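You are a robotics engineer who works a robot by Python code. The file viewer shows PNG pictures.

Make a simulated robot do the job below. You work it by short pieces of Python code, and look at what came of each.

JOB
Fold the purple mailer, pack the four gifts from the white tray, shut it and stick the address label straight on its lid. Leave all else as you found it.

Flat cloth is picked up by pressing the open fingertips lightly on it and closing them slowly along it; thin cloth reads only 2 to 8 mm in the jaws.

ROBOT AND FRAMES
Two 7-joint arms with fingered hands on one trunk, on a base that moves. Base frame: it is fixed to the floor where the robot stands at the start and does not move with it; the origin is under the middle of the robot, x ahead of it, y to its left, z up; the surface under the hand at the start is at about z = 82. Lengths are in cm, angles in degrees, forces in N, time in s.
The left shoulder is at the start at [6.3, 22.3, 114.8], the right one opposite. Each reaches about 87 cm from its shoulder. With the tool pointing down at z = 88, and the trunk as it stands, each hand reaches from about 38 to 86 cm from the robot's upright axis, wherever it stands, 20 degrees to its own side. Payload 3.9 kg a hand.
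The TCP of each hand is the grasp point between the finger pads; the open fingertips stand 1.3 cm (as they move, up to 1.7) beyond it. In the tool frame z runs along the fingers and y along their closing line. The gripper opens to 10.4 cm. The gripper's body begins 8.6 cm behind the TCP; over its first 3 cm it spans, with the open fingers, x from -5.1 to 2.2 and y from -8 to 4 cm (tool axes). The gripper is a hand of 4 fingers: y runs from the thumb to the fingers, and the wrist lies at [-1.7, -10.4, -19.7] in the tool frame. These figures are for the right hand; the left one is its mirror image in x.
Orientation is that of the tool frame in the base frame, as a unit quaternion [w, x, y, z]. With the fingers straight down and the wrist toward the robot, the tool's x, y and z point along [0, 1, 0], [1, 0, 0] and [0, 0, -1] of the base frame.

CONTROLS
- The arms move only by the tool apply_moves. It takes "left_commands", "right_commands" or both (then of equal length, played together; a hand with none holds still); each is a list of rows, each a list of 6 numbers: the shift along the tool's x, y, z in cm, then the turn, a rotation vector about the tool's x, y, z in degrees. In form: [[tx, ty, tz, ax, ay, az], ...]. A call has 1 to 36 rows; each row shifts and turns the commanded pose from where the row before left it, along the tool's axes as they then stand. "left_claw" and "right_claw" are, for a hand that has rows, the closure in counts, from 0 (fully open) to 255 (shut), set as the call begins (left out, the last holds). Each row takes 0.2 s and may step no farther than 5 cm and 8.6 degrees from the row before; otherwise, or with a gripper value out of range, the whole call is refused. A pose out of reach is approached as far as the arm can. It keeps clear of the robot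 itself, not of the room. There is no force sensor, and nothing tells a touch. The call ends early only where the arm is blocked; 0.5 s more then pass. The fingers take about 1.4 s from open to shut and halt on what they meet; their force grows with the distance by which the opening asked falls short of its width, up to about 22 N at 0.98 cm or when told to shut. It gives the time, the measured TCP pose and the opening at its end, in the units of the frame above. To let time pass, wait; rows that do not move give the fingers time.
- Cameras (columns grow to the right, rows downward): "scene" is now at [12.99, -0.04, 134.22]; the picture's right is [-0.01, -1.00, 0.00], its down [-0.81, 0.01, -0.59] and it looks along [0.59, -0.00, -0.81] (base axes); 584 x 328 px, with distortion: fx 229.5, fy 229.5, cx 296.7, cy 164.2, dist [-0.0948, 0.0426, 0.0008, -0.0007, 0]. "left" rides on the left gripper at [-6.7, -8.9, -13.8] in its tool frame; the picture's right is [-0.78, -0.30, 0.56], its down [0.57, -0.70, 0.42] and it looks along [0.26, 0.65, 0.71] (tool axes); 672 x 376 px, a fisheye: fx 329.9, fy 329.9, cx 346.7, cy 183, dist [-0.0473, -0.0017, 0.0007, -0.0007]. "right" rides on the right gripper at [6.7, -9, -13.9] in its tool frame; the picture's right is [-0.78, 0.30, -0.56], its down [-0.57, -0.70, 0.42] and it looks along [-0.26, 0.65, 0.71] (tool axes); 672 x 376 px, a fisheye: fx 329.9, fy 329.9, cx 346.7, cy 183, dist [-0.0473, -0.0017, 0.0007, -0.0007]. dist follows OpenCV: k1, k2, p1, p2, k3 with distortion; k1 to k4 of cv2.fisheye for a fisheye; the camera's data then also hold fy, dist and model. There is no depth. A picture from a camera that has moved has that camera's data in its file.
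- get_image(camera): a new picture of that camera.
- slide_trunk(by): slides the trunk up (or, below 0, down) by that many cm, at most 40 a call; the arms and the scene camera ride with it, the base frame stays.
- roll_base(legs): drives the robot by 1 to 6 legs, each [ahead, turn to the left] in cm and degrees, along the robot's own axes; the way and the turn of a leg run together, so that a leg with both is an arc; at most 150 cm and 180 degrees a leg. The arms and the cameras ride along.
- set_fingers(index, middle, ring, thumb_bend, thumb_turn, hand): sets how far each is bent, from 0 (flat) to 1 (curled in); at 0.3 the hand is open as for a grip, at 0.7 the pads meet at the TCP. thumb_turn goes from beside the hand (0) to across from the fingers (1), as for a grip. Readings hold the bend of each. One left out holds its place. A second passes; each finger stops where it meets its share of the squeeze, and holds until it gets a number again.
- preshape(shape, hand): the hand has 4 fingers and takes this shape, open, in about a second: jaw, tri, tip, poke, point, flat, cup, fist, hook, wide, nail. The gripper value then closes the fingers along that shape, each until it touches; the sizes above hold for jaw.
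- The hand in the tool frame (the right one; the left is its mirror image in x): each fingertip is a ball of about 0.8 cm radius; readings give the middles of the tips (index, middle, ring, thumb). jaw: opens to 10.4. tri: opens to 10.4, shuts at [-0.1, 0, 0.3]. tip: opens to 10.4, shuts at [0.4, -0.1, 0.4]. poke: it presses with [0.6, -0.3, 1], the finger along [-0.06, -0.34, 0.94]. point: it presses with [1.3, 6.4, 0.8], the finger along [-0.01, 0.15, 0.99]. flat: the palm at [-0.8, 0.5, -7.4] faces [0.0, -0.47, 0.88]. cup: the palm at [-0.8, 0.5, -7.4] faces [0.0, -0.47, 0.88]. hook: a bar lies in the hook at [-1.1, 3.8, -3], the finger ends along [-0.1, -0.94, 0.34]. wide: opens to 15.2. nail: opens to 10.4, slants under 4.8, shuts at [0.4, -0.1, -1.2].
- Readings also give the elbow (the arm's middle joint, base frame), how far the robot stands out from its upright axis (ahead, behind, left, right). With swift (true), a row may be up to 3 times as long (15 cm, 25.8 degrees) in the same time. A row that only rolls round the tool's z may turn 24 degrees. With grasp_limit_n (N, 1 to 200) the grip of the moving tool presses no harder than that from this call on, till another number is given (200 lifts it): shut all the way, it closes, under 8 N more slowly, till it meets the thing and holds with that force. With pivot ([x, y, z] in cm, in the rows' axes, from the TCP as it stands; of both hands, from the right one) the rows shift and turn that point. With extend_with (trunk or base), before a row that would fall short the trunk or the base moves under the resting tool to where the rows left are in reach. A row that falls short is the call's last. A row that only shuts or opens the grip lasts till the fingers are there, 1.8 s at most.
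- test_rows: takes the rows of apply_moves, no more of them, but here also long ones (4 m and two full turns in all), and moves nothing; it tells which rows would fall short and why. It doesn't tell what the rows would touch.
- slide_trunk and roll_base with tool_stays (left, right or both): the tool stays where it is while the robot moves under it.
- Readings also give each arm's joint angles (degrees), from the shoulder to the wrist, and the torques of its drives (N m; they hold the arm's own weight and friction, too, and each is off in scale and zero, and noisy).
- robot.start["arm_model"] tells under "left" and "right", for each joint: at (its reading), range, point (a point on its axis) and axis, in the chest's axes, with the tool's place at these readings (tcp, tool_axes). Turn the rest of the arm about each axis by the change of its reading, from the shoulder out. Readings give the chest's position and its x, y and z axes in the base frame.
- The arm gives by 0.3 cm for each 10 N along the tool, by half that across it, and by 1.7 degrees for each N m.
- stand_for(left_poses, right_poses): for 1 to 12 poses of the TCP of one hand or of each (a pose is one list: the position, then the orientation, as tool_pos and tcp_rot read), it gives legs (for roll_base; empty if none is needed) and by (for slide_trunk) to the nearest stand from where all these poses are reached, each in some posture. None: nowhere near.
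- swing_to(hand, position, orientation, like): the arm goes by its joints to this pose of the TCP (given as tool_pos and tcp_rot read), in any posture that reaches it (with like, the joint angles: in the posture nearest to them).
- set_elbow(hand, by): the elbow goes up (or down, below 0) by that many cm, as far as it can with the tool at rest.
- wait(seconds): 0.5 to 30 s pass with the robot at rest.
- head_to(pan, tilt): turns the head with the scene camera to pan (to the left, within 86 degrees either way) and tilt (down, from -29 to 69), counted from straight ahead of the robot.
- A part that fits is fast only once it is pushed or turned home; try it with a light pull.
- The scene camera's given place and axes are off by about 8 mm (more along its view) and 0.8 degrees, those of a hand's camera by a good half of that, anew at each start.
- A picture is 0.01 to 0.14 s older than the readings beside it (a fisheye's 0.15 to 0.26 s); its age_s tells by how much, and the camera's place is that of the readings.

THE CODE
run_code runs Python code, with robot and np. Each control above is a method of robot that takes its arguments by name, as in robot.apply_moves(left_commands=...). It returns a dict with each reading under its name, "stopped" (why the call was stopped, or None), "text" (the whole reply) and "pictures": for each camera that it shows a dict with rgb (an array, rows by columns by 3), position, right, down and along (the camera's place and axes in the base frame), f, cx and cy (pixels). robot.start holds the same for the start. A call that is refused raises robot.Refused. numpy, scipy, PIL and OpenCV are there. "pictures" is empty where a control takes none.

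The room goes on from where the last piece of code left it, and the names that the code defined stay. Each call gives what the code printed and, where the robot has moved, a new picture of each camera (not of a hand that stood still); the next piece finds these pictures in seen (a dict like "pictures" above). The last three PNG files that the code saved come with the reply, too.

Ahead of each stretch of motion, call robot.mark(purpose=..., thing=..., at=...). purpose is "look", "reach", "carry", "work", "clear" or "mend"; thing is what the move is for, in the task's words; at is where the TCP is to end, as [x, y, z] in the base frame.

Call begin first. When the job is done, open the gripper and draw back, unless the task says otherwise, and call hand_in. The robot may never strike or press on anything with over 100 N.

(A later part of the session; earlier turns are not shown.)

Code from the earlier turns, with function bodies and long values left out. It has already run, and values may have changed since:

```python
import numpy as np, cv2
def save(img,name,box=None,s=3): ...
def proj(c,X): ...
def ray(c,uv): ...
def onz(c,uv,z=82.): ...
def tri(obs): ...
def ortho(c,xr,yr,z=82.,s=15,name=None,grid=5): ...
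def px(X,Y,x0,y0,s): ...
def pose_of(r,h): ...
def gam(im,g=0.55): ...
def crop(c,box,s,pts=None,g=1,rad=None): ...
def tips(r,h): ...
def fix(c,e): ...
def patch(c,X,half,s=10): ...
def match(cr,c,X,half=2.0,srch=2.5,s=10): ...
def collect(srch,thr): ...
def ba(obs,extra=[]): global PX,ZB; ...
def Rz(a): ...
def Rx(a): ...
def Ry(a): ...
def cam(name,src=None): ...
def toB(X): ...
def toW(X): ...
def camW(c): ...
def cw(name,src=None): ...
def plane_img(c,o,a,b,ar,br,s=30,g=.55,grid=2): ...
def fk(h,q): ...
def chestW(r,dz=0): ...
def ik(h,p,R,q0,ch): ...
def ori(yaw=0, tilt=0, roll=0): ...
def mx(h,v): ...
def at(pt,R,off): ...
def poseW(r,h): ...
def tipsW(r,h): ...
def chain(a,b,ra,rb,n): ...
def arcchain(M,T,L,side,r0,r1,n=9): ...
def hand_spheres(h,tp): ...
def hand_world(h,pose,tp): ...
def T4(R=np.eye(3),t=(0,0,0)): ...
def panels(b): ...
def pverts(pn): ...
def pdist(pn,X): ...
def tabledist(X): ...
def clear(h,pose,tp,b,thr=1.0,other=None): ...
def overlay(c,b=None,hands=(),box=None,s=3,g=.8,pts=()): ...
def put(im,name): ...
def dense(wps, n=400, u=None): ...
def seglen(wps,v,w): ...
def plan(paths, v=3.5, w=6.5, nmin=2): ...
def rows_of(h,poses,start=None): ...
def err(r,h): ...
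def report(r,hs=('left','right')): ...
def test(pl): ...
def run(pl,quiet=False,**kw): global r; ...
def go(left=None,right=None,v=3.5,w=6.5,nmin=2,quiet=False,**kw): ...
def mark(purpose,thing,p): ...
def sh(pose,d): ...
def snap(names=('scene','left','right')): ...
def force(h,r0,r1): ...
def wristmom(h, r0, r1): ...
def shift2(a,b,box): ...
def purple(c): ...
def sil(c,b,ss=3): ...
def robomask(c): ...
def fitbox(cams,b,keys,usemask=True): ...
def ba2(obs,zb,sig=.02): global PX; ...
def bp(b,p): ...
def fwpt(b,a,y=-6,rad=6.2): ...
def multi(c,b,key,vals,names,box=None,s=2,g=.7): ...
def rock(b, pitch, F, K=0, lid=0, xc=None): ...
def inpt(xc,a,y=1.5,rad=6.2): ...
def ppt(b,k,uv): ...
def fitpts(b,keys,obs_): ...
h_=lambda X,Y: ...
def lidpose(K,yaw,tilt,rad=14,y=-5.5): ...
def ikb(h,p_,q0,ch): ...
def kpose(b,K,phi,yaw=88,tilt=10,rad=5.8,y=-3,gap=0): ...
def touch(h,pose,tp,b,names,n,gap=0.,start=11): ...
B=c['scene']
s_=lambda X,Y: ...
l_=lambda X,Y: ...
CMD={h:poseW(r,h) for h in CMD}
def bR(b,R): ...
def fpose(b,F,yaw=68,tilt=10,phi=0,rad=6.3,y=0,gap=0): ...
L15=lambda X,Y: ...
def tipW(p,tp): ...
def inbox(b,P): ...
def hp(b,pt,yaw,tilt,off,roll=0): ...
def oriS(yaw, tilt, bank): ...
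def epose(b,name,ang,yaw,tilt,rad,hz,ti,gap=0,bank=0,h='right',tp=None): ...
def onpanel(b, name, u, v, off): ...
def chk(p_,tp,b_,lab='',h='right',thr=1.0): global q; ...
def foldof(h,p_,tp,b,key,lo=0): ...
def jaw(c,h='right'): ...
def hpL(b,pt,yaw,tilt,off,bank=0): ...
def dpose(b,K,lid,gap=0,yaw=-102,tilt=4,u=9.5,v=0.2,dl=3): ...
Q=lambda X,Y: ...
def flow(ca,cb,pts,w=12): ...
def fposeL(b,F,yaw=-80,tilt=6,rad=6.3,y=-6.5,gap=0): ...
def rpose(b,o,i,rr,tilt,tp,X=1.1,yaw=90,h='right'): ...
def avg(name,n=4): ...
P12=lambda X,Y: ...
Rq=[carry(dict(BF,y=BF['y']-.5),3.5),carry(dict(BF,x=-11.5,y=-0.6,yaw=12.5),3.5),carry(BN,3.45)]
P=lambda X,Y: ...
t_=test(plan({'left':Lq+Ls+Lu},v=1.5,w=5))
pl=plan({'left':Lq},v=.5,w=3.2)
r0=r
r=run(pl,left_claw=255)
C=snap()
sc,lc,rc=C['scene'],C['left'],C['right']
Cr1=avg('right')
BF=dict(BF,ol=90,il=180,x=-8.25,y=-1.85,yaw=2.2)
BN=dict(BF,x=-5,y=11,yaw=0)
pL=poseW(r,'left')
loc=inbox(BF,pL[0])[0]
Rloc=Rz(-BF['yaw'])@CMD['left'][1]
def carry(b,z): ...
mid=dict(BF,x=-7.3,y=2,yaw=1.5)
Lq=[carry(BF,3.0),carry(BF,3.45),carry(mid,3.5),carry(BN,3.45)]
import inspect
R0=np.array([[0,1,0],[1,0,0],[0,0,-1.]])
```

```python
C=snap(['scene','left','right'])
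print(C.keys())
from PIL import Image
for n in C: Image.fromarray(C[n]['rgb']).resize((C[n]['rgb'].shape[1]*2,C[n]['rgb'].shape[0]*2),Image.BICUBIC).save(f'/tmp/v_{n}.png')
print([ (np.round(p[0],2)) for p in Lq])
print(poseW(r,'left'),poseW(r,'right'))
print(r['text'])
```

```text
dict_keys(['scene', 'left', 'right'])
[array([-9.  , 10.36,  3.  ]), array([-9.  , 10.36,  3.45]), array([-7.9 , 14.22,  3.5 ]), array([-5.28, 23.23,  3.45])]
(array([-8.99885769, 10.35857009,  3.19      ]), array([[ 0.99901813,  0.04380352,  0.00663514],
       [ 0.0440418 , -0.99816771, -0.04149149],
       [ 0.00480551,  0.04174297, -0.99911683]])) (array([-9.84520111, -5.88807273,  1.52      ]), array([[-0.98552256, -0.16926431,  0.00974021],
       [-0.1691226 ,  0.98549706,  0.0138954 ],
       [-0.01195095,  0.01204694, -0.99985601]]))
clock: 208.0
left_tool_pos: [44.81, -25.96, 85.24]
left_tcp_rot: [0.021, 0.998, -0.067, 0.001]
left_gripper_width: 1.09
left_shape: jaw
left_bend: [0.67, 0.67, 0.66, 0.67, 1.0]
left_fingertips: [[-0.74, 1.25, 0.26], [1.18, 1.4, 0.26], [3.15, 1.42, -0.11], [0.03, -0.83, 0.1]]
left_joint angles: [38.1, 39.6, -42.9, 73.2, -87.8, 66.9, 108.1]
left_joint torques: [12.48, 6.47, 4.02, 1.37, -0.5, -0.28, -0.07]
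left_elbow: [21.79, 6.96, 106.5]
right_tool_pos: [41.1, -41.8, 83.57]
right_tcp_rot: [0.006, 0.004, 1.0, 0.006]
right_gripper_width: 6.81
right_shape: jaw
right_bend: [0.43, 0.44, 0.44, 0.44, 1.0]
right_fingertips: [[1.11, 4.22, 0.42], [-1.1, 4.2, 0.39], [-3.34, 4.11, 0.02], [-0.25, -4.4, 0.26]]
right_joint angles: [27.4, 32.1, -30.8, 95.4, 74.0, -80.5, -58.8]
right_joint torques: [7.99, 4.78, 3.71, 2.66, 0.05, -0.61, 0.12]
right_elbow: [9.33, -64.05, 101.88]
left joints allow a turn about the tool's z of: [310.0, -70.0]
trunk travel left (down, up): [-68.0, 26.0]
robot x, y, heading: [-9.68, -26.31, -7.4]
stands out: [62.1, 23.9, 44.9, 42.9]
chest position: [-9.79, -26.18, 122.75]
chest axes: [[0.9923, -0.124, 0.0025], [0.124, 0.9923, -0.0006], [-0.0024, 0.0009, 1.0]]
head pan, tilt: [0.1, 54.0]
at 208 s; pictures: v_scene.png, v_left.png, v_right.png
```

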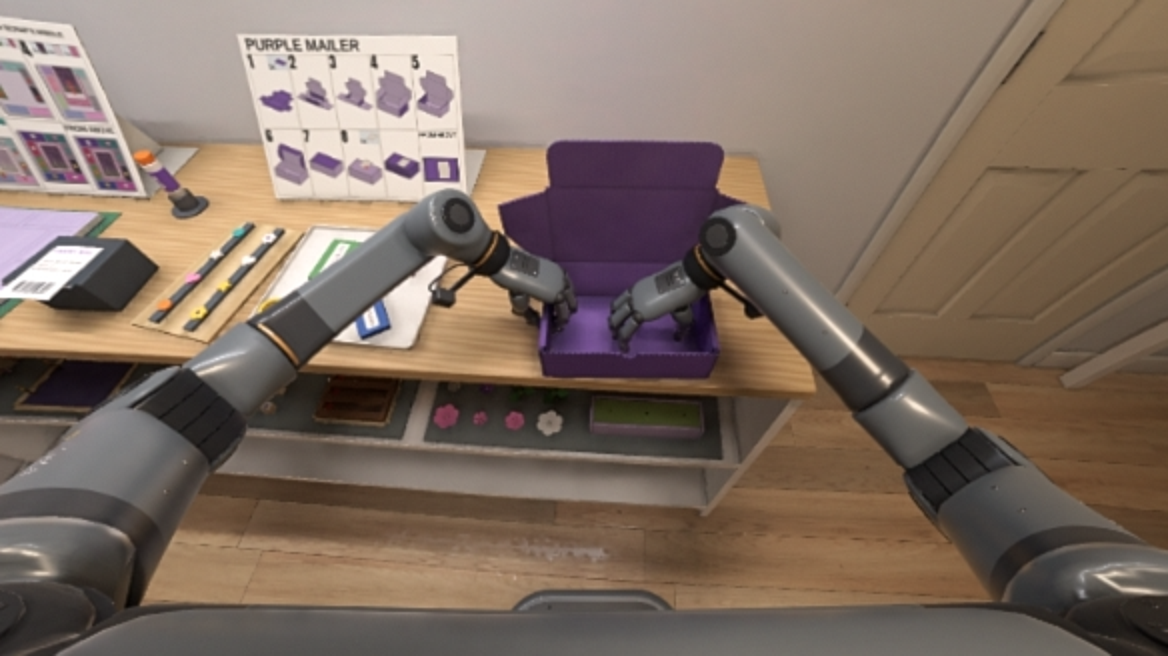

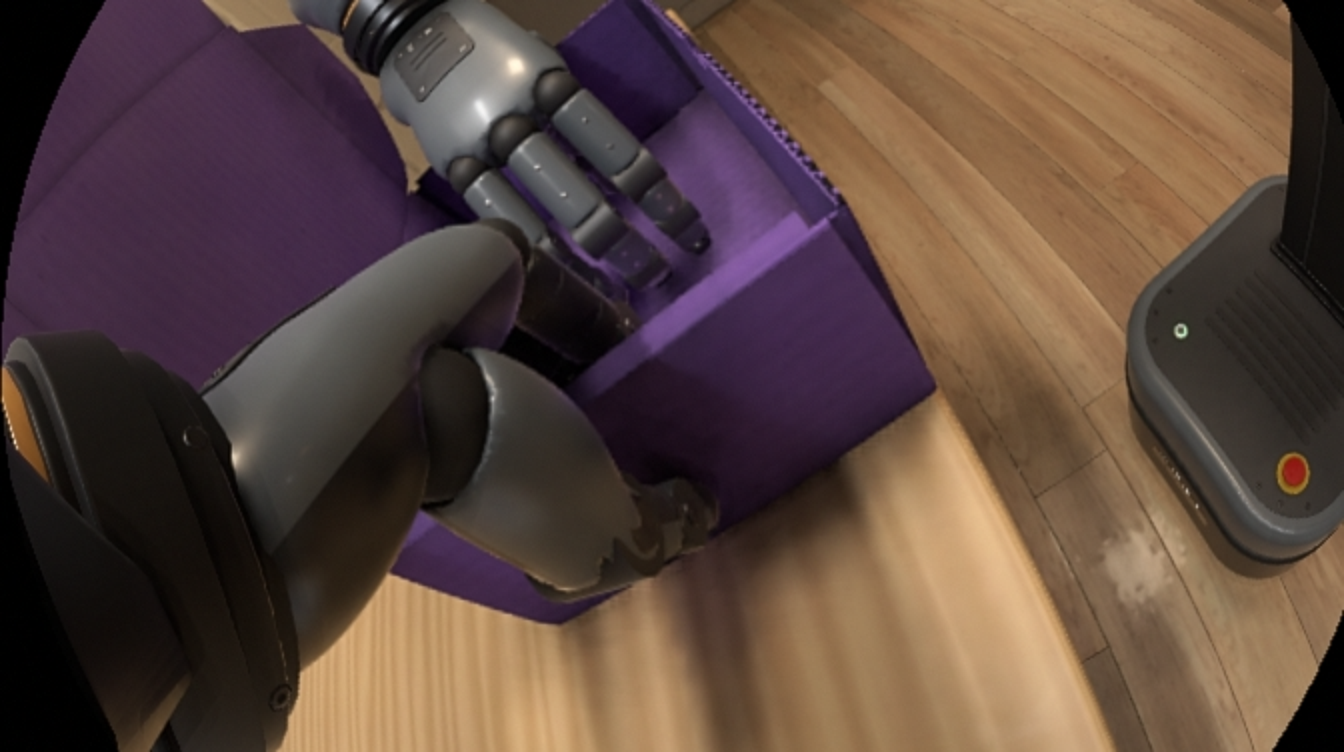

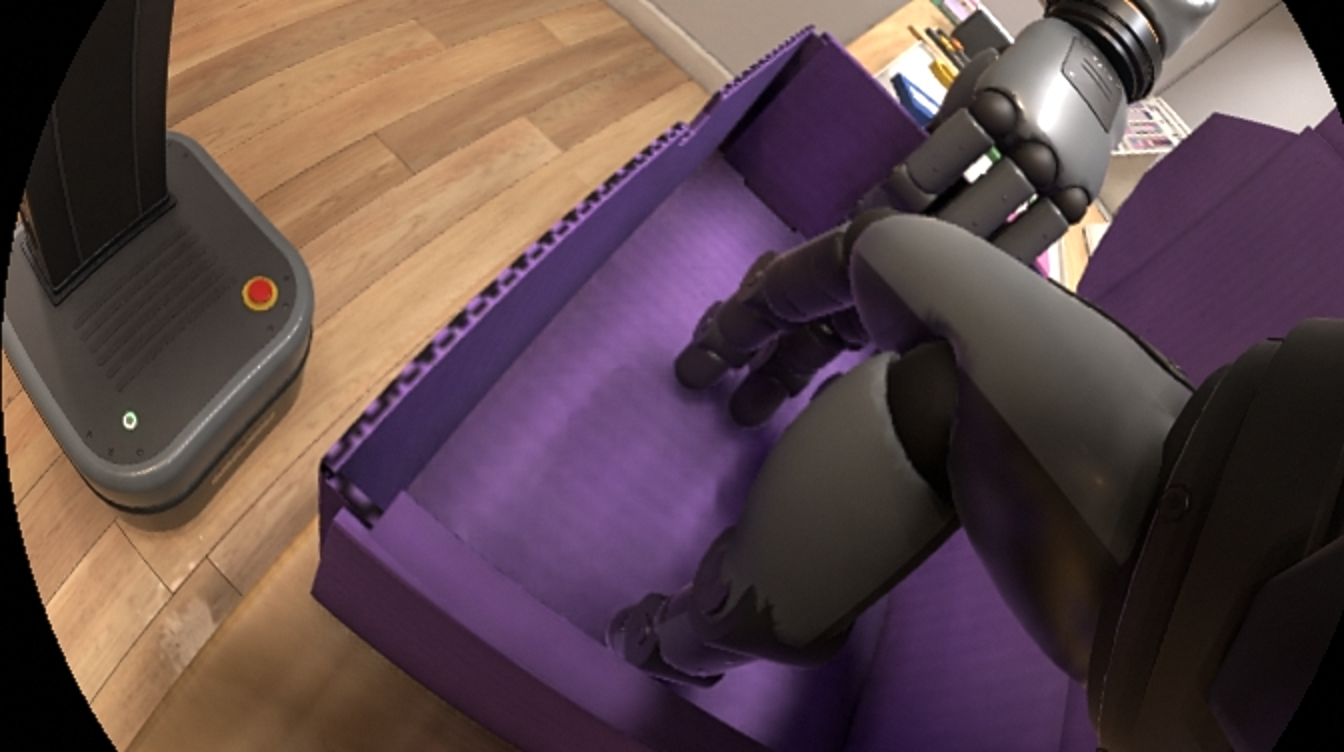

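```python
pr,Rr_=poseW(r,'right')
Rq=[(pr+[0,0,4.0],CMD['right'][1]),(pr+[-0.5,0,10.8],CMD['right'][1]),(np.array([-15,-11,14.5]),ori(94,1)),(np.array([-22,-20,15.]),ori(88,0))]
pl=plan({'left':Lq,'right':Rq},v=2.5,w=5)
for h in pl:
    print(h,[np.round(p[0],1).tolist() for p in pl[h]])
print(test(pl))
```

```text
left [[-9.2, 10.5, 2.6], [-9.0, 10.4, 2.9], [-9.0, 10.4, 3.1], [-9.0, 10.4, 3.3], [-9.0, 10.4, 3.4], [-9.0, 10.5, 3.5], [-8.6, 11.6, 3.5], [-8.2, 13.3, 3.5], [-7.7, 14.8, 3.5], [-7.3, 16.4, 3.5], [-6.8, 18.2, 3.5], [-6.2, 20.1, 3.5], [-5.6, 22.1, 3.5], [-5.3, 23.2, 3.4]]
right [[-9.7, -6.0, 1.9], [-9.8, -5.9, 4.2], [-9.9, -5.9, 6.6], [-10.0, -5.9, 9.3], [-10.2, -5.9, 11.6], [-10.7, -6.1, 12.8], [-12.1, -7.7, 13.7], [-14.0, -9.8, 14.3], [-15.6, -11.7, 14.6], [-17.0, -13.5, 14.7], [-18.5, -15.3, 14.9], [-19.9, -17.1, 14.9], [-21.3, -19.0, 15.0], [-22.0, -20.0, 15.0]]
14 rows: every row is in reach
left fingertips at the last pose, as now bent (base frame): [[49.8, -15.0, 85.3], [51.7, -15.5, 85.3], [53.7, -15.9, 85.7], [51.0, -13.2, 85.4]]
right fingertips at the last pose, as now bent (base frame): [[26.4, -49.2, 96.6], [28.5, -49.7, 96.6], [30.7, -50.1, 97.0], [25.8, -57.9, 96.8]]
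{'stopped': None, 'text': 'every row is in reach\nleft fingertips at the last pose, as now bent (base frame): [[49.8, -15.0, 85.3], [51.7, -15.5, 85.3], [53.7, -15.9, 85.7], [51.0, -13.2, 85.4]]\nright fingertips at the last pose, as now bent (base frame): [[26.4, -49.2, 96.6], [28.5, -49.7, 96.6], [30.7, -50.1, 97.0], [25.8, -57.9, 96.8]]', 'every row is in reach': '', 'left fingertips at the last pose, as now bent (base frame)': [[49.8, -15.0, 85.3], [51.7, -15.5, 85.3], [53.7, -15.9, 85.7], [51.0, -13.2, 85.4]], 'right fingertips at the last pose, as now bent (base frame)': [[26.4, -49.2, 96.6], [28.5, -49.7, 96.6], [30.7, -50.1, 97.0], [25.8, -57.9, 96.8]], 'pictures': {}}
at 208 s; pictures: scene
```

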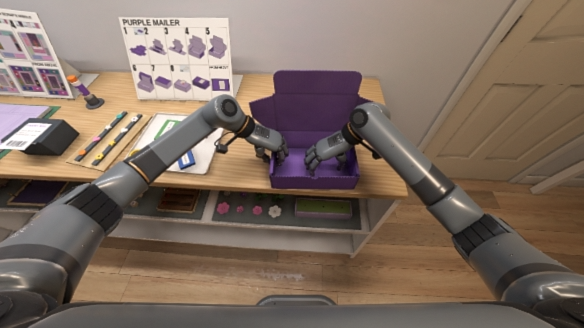

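```python
mark('carry','purple mailer',Lq[-1][0])
r=run(pl)
print(poseW(r,'left'),r['left_gripper_width'],r['left_joint angles'],r['stopped'])
```

```text
left tcp [-4.85 23.27  3.35] err [ 0.43  0.04 -0.1 ] [ 0.3 -0.1  0.2] w 0.8 bend [0.66, 0.65, 0.66, 0.68, 1.0]
   tips [[-5.65, 21.99, 3.03], [-3.74, 21.92, 3.0], [-1.69, 21.88, 3.51], [-4.86, 23.96, 3.19]]
   q [41.2, 44.1, -39.3, 55.8, -79.9, 77.0, 88.4] tq [18.24, 9.64, 7.31, 3.47, 1.26, -0.12, 0.1] elb [-37.  40.  27.]
right tcp [-22.29 -19.95  14.9 ] err [-0.29  0.05 -0.1 ] [-0.2 -0.   0.1] w 6.78 bend [0.43, 0.44, 0.44, 0.45, 0.99]
   tips [[-23.26, -15.7, 14.46], [-21.06, -15.79, 14.49], [-18.82, -15.96, 14.87], [-22.46, -24.23, 14.59]]
   q [-2.7, 50.4, 4.9, 135.9, 88.3, -92.2, -42.5] tq [7.97, 8.86, 7.42, 3.94, -0.03, 0.69, 0.15] elb [-51. -44.  22.]
(array([-4.84923601, 23.26742131,  3.35      ]), array([[ 0.99996639,  0.00771173,  0.00278308],
       [ 0.00779146, -0.99952327, -0.02987528],
       [ 0.00255136,  0.02989596, -0.99954976]])) 0.8 [41.2, 44.1, -39.3, 55.8, -79.9, 77.0, 88.4] None
at 212 s; pictures: scene, right, left
```

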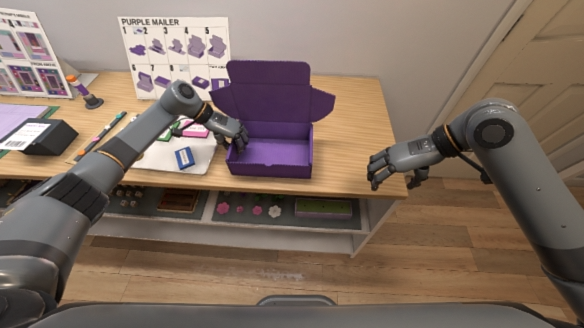

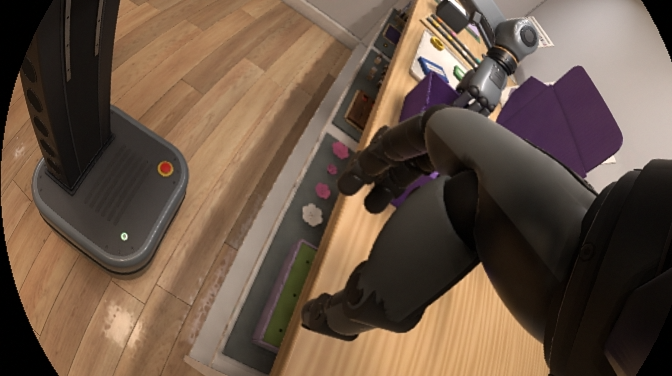

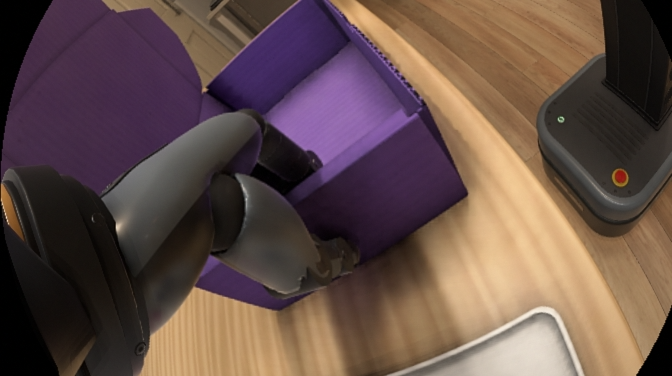

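```python
pL,RL=CMD['left']
mark('clear','purple mailer',pL+[0,0,11.5])
pl=plan({'left':[(pL+[0,0,0.6],RL),(pL+[0,0.3,5],RL),(pL+[-0.5,1.0,11.5],RL)]},v=2.5,w=5)
pl['left']=[(pL,RL)]*2+pl['left']
print([np.round(p[0],1).tolist() for p in pl['left']])
r=run(pl,left_claw=70)
C=snap(['scene','left','right'])
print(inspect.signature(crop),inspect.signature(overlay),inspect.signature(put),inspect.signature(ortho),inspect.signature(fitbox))
```

```text
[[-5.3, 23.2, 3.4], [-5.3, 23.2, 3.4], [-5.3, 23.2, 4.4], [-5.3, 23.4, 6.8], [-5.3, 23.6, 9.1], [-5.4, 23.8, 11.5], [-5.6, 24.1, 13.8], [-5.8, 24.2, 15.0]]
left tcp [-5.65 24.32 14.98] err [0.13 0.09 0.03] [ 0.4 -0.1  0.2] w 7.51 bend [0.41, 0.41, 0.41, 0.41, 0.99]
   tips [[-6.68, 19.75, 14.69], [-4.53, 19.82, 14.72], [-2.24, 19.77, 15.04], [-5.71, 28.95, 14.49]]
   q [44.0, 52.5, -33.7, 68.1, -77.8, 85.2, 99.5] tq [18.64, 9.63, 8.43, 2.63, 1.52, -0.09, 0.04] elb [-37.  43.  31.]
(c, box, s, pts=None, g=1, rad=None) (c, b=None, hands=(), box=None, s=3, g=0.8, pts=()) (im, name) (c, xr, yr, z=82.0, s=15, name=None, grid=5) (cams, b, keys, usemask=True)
at 215 s; pictures: scene, left
```

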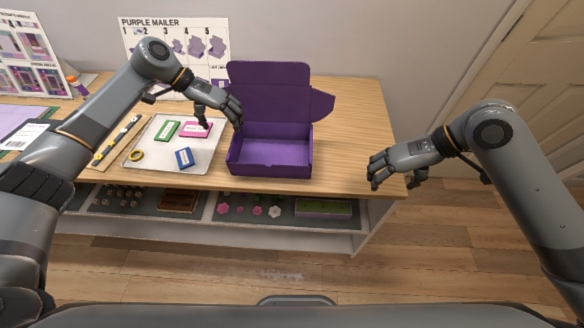

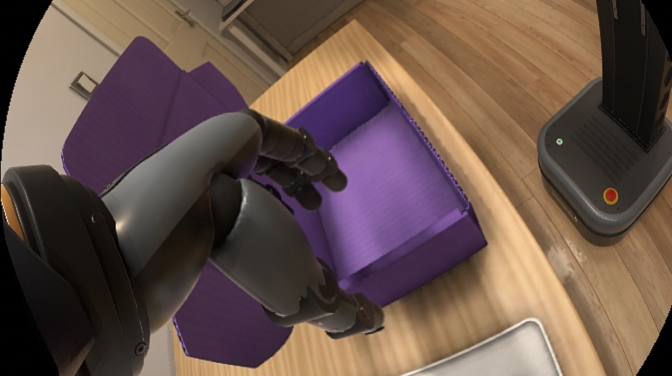

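```python
cs=avg('scene');cl=avg('left')
put(crop(cl,(300,40,520,330),4,g=0.7),'a')
put(crop(cs,(200,50,350,190),7,g=0.7),'b')
B=fitbox([cs,cl],dict(BN),['x','y','yaw','lid','K','F'])
print(B)
```

```text
Traceback (most recent call last):
  File "code138", line 2, in <module>
    put(crop(cl,(300,40,520,330),4,g=0.7),'a')
    ~~~^^^^^^^^^^^^^^^^^^^^^^^^^^^^^^^^^^^^^^^
ValueError: unknown file extension:
at 215 s; pictures: none, as the robot has not moved
```

```python
put(crop(cl,(300,40,520,330),4,g=0.7),'a.png')
put(crop(cs,(200,50,350,190),7,g=0.7),'b.png')
B=fitbox([cs,cl],dict(BN),['x','y','yaw','lid','K','F'])
print(B)
```

```text
{'x': -4.5, 'y': 10.75, 'yaw': 0.36, 'F': 84.82, 'K': 84.12, 'lid': 12.39, 'ol': 90, 'eKr': 90, 'eKl': 90, 'eFr': 90, 'eFl': 90, 'ir': 180, 'or': 90, 'dl': 0, 'il': 180}
at 215 s; pictures: a.png, b.png
```

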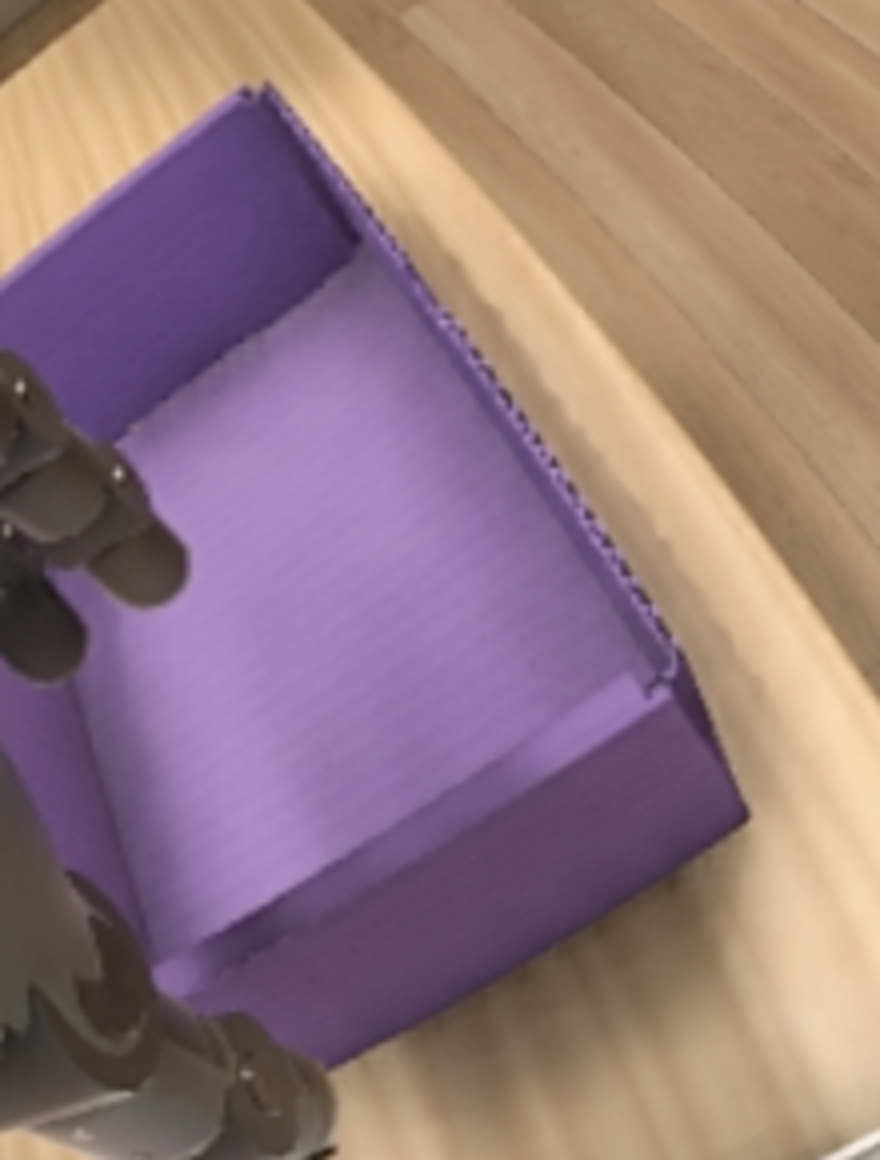

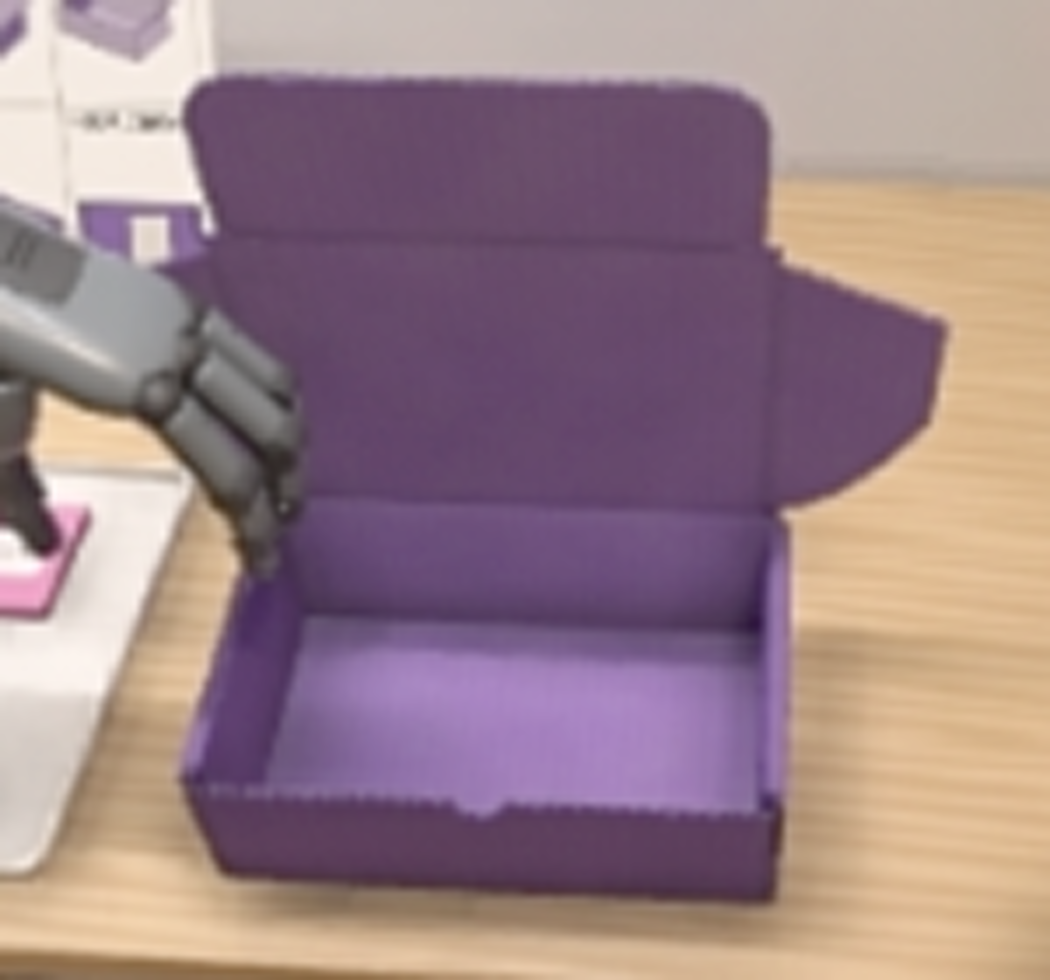

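```python
print(chestW(r))
def oriU(yaw,pitch): return Rz(yaw)@Ry(pitch)@np.array([[0,0,1],[-1,0,0],[0,-1,0.]])
print(np.round(oriU(0,15),2))
qf=r['left_joint angles']
qn=[44,52,-34,68,102,-85,-80]
def stand(x,y,hd,z): return (np.array([x,y,z]),Rz(hd))
P={'blue':(np.array([-7.3,40.3,1.5]),ori(-60,0)),'pink':(np.array([7.4,41.3,1.5]),ori(0,0)),'green':(np.array([5.2,51.2,1.5]),ori(-97,0)),'green83':(np.array([5.2,51.2,1.5]),ori(83,0)),'tape':(np.array([-7,58,1.5]),ori(-30,0)),
'pl0':(np.array([-4,6,1.8]),ori(0,0)),'pl90':(np.array([-4,6,1.8]),ori(-90,0)),'pl90l':(np.array([-4,16,1.8]),ori(-90,0)),'hi':(np.array([-6,25,14]),ori(-90,0)),
'lab0':(np.array([-11,93,7]),oriU(0,0)),'lab20':(np.array([-11,93,7]),oriU(20,0)),'put0':(np.array([-9,11,11]),oriU(0,17)),'put20':(np.array([-9,11,11]),oriU(20,17))}
for st in[(-57,22,0,40.7),(-57,22,0,34.7)]:
    ch=stand(*st);print(st)
    for k,p_ in P.items():
        o=[]
        for s in(qf,qn):
            x=ik('left',*p_,s,ch);o.append((np.round(x[0]).astype(int).tolist(),round(x[1],2)))
        print(k,o)
```

```text
(array([-62.35646166,   0.33127738,  40.74      ]), array([[ 9.98593518e-01, -5.35825129e-02,  2.95258682e-04],
       [ 5.35825129e-02,  9.98593518e-01,  5.31254221e-05],
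       [-3.00000000e-04,  0.00000000e+00,  1.00000000e+00]]))
[[ 0.   -0.26  0.97]
 [-1.    0.    0.  ]
 [ 0.   -0.97 -0.26]]
(-57, 22, 0, 40.7)
blue [([23, 64, -43, 95, -89, 45, 135], np.float64(0.0)), ([13, 57, -33, 115, 66, -54, -21], np.float64(0.0))]
pink [([80, 57, -117, 95, 32, -34, 100], np.float64(0.02)), ([26, 35, -37, 91, 19, -63, 44], np.float64(0.0))]
green [([55, 38, -50, 20, -72, 85, 63], np.float64(0.0)), ([52, 43, -43, 48, 102, -84, -93], np.float64(0.0))]
green83 [([50, 44, -66, 80, 38, -98, 130], np.float64(0.0)), ([42, 37, -53, 78, 25, -102, 123], np.float64(0.0))]
tape [([13, 85, -44, 92, -69, 26, 139], np.float64(0.0)), ([-1, 76, -24, 112, 68, -36, -3], np.float64(0.0))]
pl0 [([57, 7, -81, 80, 19, -80, 92], np.float64(0.01)), ([44, 1, -68, 77, 4, -82, 79], np.float64(0.0))]
pl90 [([57, 11, -60, 51, -93, 54, 124], np.float64(0.0)), ([56, 13, -63, 75, 72, -56, -30], np.float64(0.0))]
pl90l [([48, 25, -53, 66, -96, 60, 121], np.float64(0.0)), ([47, 27, -57, 89, 74, -60, -35], np.float64(0.0))]
hi [([47, 45, -45, 89, -88, 70, 128], np.float64(0.0)), ([45, 46, -43, 111, 84, -72, -30], np.float64(0.0))]
lab0 [([31, 97, -86, 62, -144, -35, 69], np.float64(0.0)), ([-17, 92, -39, 76, 44, 26, -133], np.float64(0.0))]
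lab20 [([8, 101, -60, 74, -117, -13, 51], np.float64(0.0)), ([-31, 69, 0, 88, 30, -9, -133], np.float64(0.01))]
put0 [([91, 15, -93, 94, -128, 78, 107], np.float64(0.0)), ([77, 17, -96, 110, 36, -88, -63], np.float64(0.0))]
put20 [([94, 5, -93, 80, -119, 85, 119], np.float64(0.0)), ([89, 8, -100, 99, 55, -90, -43], np.float64(0.0))]
(-57, 22, 0, 34.7)
blue [([26, 70, -40, 101, -86, 49, 140], np.float64(0.0)), ([14, 59, -26, 121, 70, -61, -18], np.float64(0.0))]
pink [([103, 52, -147, 84, -23, -1, 172], np.float64(4.92)), ([31, 42, -39, 99, 26, -69, 47], np.float64(0.0))]
green [([55, 46, -49, 34, -71, 88, 72], np.float64(0.0)), ([53, 50, -44, 59, 106, -86, -86], np.float64(0.0))]
green83 [([62, 53, -77, 89, 52, -99, 135], np.float64(0.0)), ([53, 48, -63, 87, 42, -104, 129], np.float64(0.0))]
tape [([15, 94, -44, 99, -64, 27, 141], np.float64(0.0)), ([-7, 72, -7, 118, 70, -49, -5], np.float64(0.0))]
pl0 [([103, 12, -114, 93, 58, -59, 121], np.float64(0.01)), ([51, 5, -68, 85, 12, -89, 81], np.float64(0.0))]
pl90 [([61, 15, -59, 59, -93, 59, 131], np.float64(0.0)), ([59, 17, -61, 82, 74, -60, -25], np.float64(0.0))]
pl90l [([53, 30, -54, 73, -92, 63, 127], np.float64(0.0)), ([49, 29, -52, 95, 74, -66, -30], np.float64(0.0))]
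hi [([54, 49, -45, 91, -83, 73, 132], np.float64(0.0)), ([51, 49, -42, 113, 91, -74, -26], np.float64(0.0))]
lab0 [([-31, 71, 10, 67, -37, 34, -79], np.float64(0.0)), ([1, 108, -63, 87, 62, 30, -139], np.float64(0.0))]
lab20 [([11, 111, -61, 82, -123, -11, 62], np.float64(0.0)), ([-59, 129, -7, 97, 129, 28, -171], np.float64(0.01))]
put0 [([95, 19, -88, 98, -122, 81, 104], np.float64(0.0)), ([87, 21, -94, 116, 46, -88, -61], np.float64(0.0))]
put20 [([101, 9, -91, 84, -113, 87, 118], np.float64(0.0)), ([99, 12, -97, 104, 64, -90, -43], np.float64(0.0))]
at 215 s; pictures: none, as the robot has not moved
```

```python
mark('reach','four gifts',np.array([0.,43,15]))
r=robot.roll_base(legs=[[0,73.3],[22.3,0],[0,-76.2]])
print(r['stopped'],r['robot x, y, heading'],chestW(r))
for h in('left','right'):CMD[h]=poseW(r,h);print(h,np.round(CMD[h][0],2),np.round(CMD[h][1],3))
cs=avg('scene');cl=avg('left')
put(crop(cs,(0,0,584,328),2,g=1),'a.png')
```

```text
None [-0.19, -5.69, -10.4] (array([-56.71240846,  22.44017069,  40.8       ]), array([[ 1.00000667e+00,  5.09459505e-03,  8.07110868e-05],
       [-5.09459505e-03,  1.00000667e+00,  1.16128035e-04],
       [-1.00000000e-04, -1.00000000e-04,  1.00000000e+00]]))
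left [ 0.98 42.84 15.13] [[ 0.999 -0.053 -0.002]
 [-0.053 -0.998 -0.03 ]
 [-0.001  0.03  -1.   ]]
right [-18.05  -0.24  14.78] [[-0.996  0.091  0.   ]
 [ 0.091  0.996 -0.002]
 [-0.    -0.002 -1.   ]]
at 224 s; pictures: scene, right, left, a.png
```

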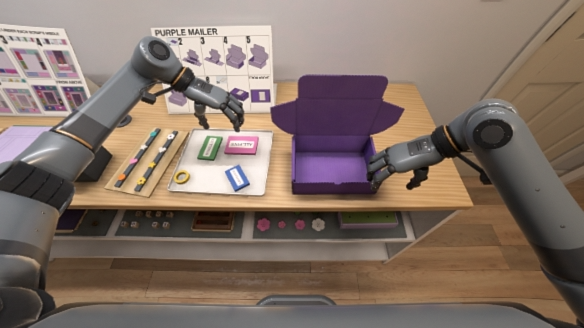

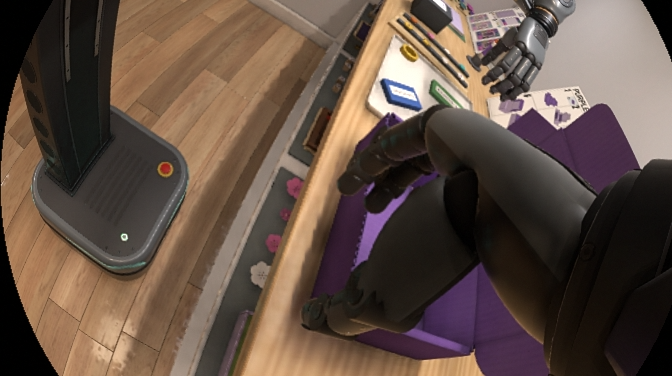

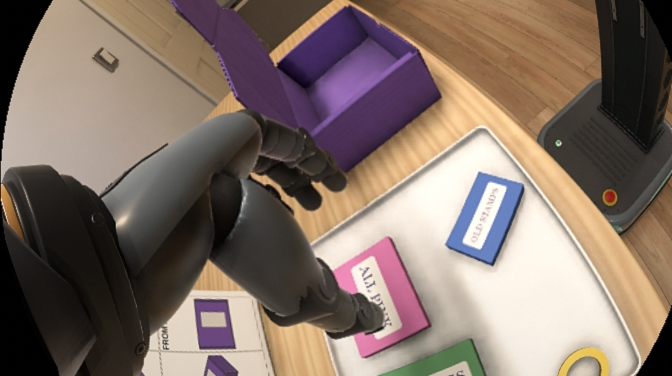

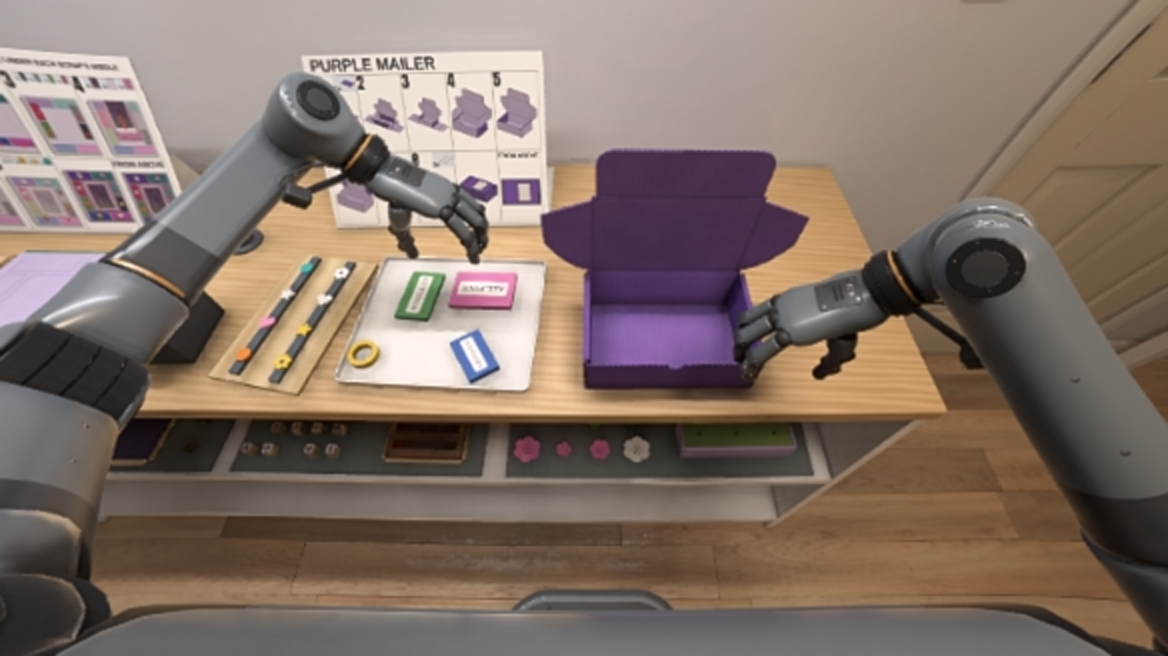

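```python
cr=avg('right')
put(crop(cl,(300,110,660,376),4,g=1),'a.png')
put(crop(cs,(160,120,280,200),11,g=1),'b.png')
put(crop(cr,(360,0,490,130),8,g=1),'c.png')
B=fitbox([cs,cl,cr],dict(B),['x','y','yaw','lid','K','F'])
print(B)
```

```text
{'x': -4.4, 'y': 11.07, 'yaw': -0.4, 'F': 85.89, 'K': 84.23, 'lid': 12.85, 'ol': 90, 'eKr': 90, 'eKl': 90, 'eFr': 90, 'eFl': 90, 'ir': 180, 'or': 90, 'dl': 0, 'il': 180}
at 224 s; pictures: a.png, b.png, c.png
```

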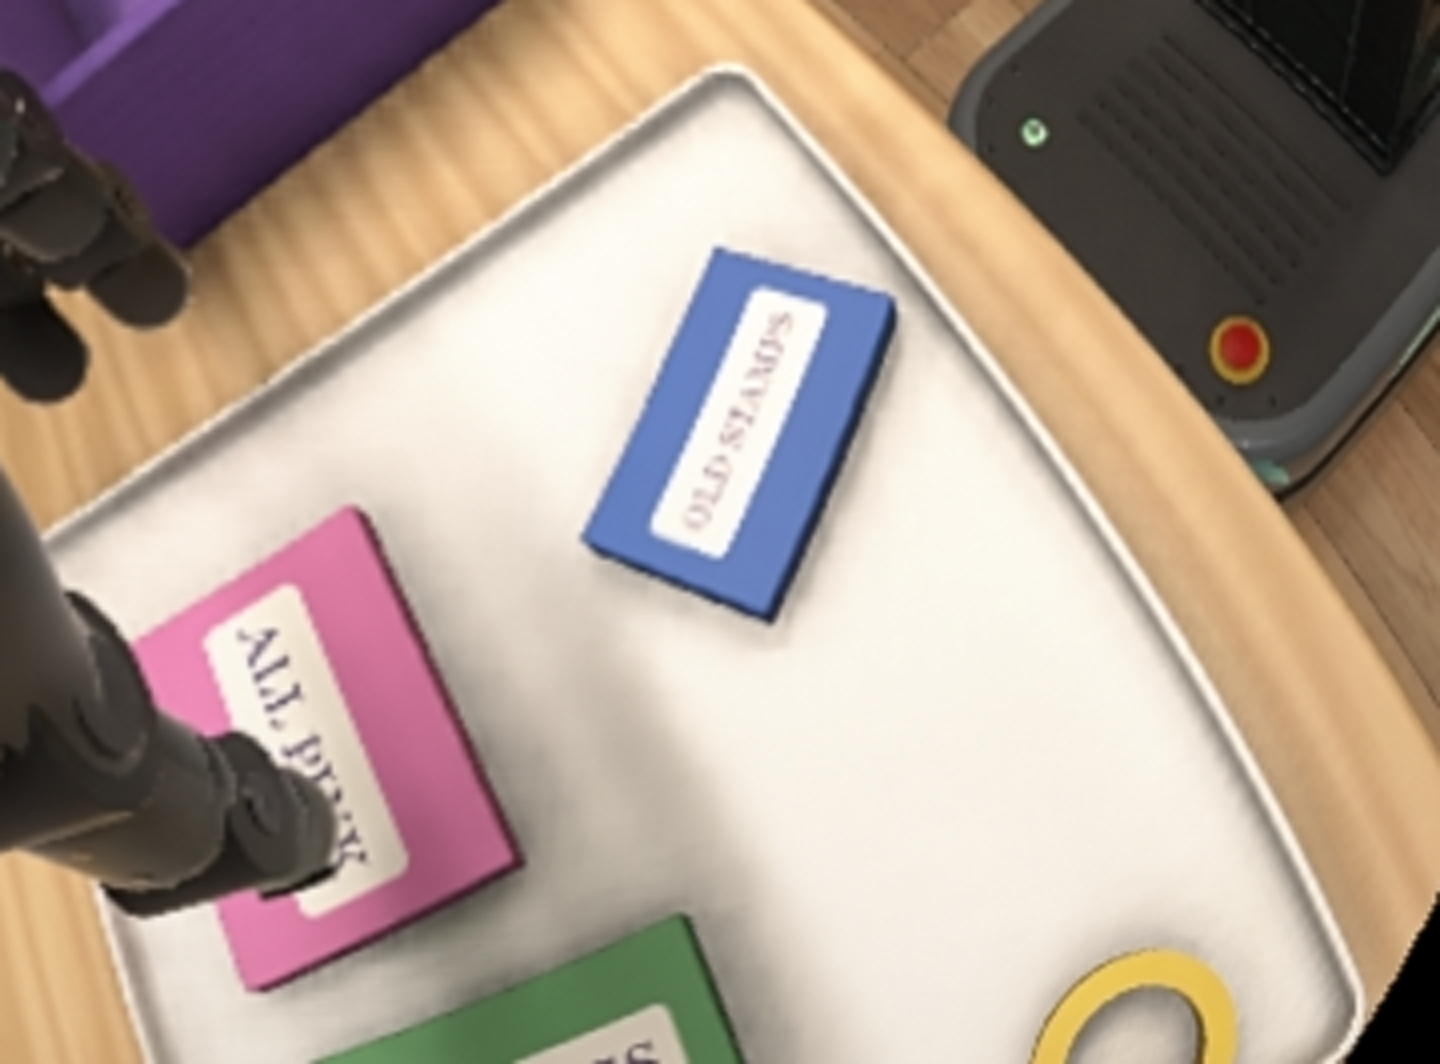

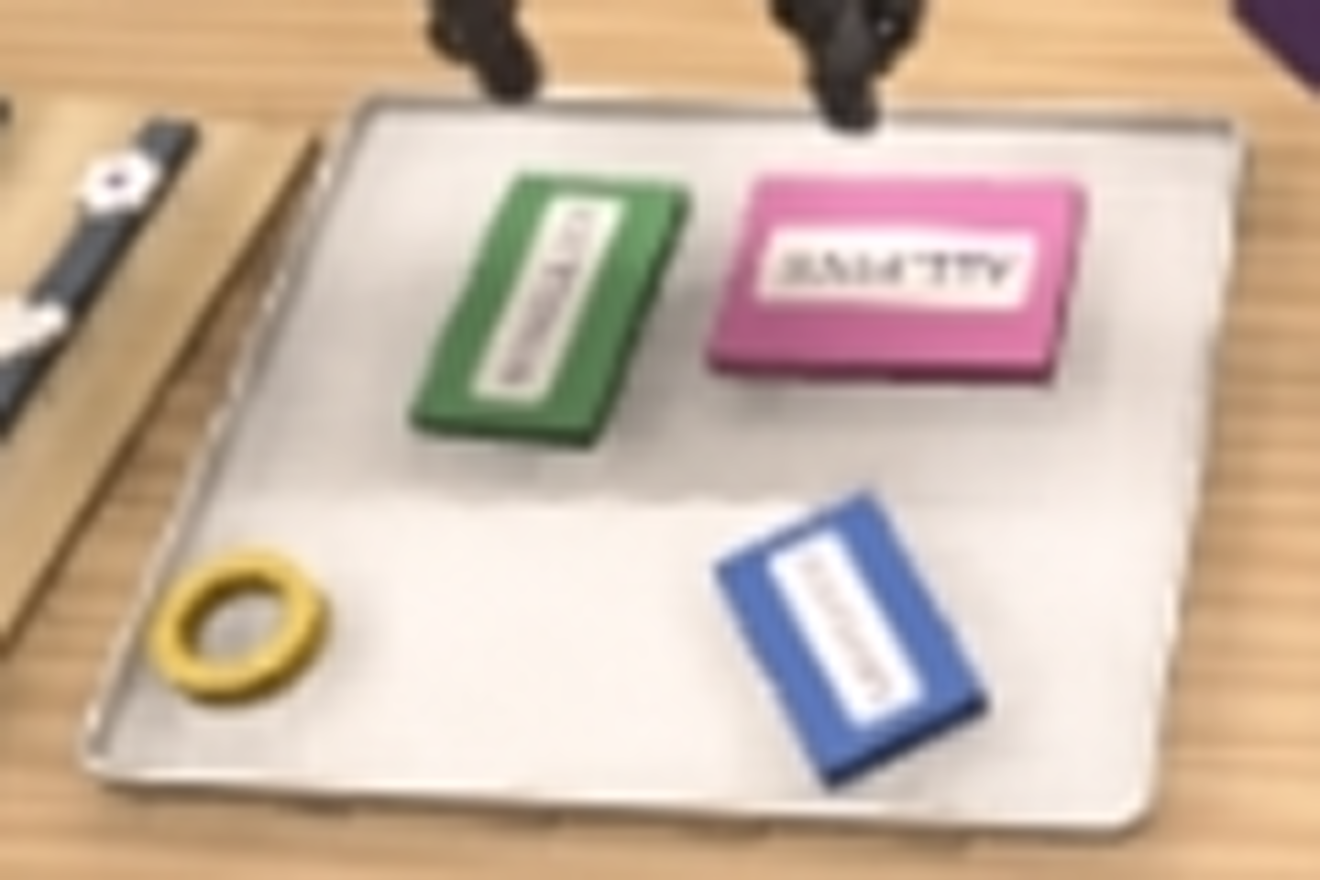

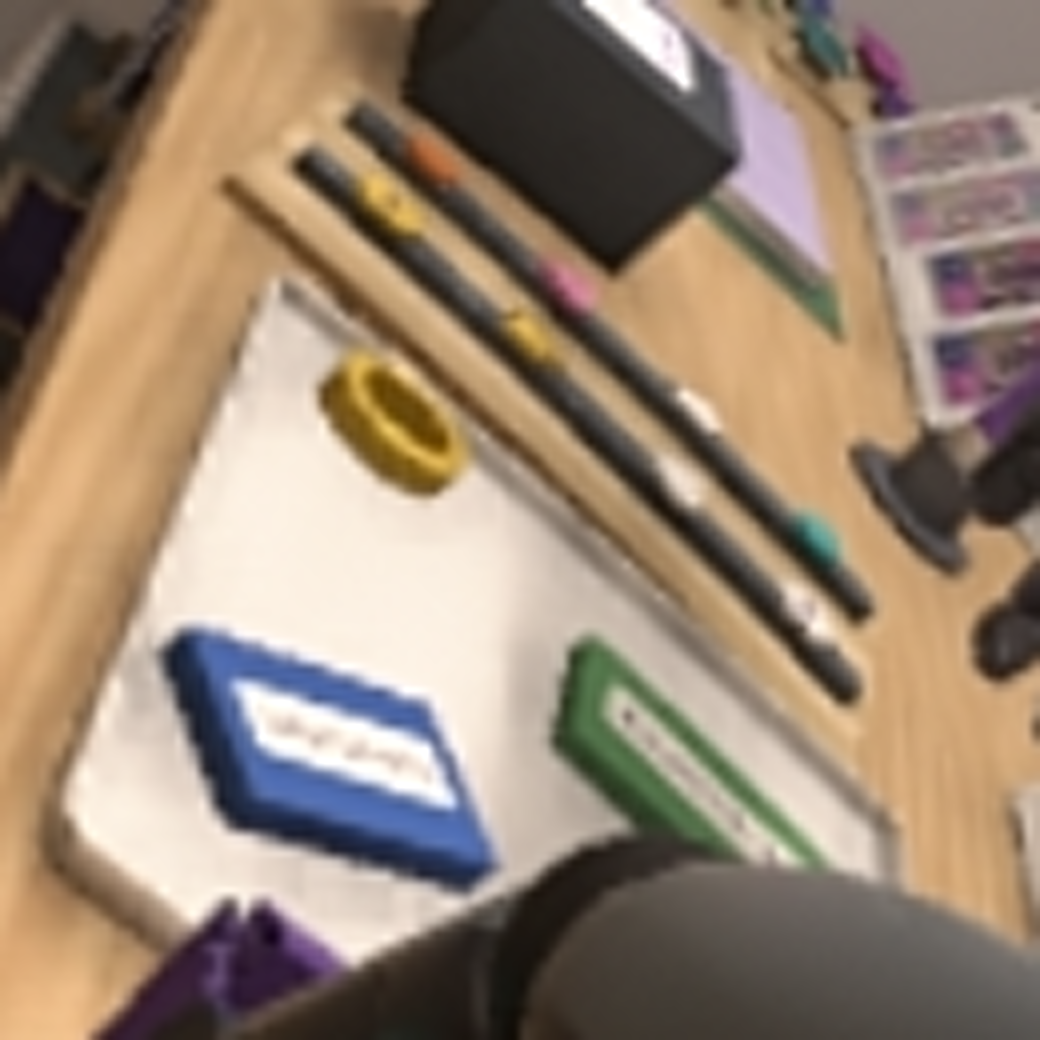

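```python
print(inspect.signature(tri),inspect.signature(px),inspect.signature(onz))
Lp=lambda X,Y:px(X,Y,300,110,4);Sp=lambda X,Y:px(X,Y,160,120,11);Rp=lambda X,Y:px(X,Y,360,0,8)
def tri3(obs):
    A=np.zeros((3,3));b_=np.zeros(3);rs=[]
    for c,p in obs:
        o=onz(c,p,0.);d=onz(c,p,10.)-o;d/=np.linalg.norm(d);M=np.eye(3)-np.outer(d,d);A+=M;b_+=M@o;rs.append((M,o))
    X=np.linalg.solve(A,b_);return X,[round(float(np.linalg.norm(M@(X-o))),2) for M,o in rs]
for n,l,s,rr in[('b nr',(716,247),(986,690),(248,790)),('b nl',(891,296),(825,770),(187,628)),('b fl',(772,612),(713,568),(428,703)),('b fr',(583,538),(868,488),(494,860)),
 ('p nr',(350,505),(1052,363),None),('p nl',(515,855),(706,352),None),('p fl',(247,988),(758,176),None),('g nr',(683,915),(597,428),(578,718)),('g nl',None,(410,412),(588,635))]:
    obs=[(c,f(*p)) for c,f,p in((cl,Lp,l),(cs,Sp,s),(cr,Rp,rr)) if p]
    X,e=tri3(obs);print(n,np.round(X,2),e,[np.round(onz(c,p,1.5)[:2],2).tolist() for c,p in obs])
for n,s in[('p fr',(1084,182)),('g fl',(518,174)),('g fr',(688,187)),('tape',(240,618))]:print(n,np.round(onz(cs,Sp(*s),1.5),2))
print('tape',tri3([(cs,Sp(240,618)),(cr,Rp(408,412))]))
put(ortho(cl,(-18,18),(28,66),1.5,25),'a.png')
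put(ortho(cs,(-18,18),(28,66),1.5,25),'b.png')
```

```text
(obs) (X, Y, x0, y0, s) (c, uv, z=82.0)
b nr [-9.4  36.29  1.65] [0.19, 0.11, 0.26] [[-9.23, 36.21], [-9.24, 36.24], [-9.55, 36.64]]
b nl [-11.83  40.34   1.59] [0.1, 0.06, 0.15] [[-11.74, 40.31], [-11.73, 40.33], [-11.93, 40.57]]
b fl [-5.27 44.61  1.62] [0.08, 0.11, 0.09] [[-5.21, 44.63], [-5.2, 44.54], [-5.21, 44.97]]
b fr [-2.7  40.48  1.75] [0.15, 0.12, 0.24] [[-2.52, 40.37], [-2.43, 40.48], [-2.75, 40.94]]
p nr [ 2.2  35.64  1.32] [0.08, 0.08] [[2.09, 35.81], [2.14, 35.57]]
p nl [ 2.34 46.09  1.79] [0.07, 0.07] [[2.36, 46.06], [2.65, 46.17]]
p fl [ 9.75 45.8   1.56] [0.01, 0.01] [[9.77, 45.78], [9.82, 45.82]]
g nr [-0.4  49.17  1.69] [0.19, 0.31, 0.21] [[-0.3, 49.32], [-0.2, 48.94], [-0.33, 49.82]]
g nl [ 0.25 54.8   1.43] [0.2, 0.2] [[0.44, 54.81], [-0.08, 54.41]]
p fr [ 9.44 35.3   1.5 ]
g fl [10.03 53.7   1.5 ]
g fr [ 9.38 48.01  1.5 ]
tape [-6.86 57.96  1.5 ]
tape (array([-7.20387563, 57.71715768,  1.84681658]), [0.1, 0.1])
at 224 s; pictures: a.png, b.png
```

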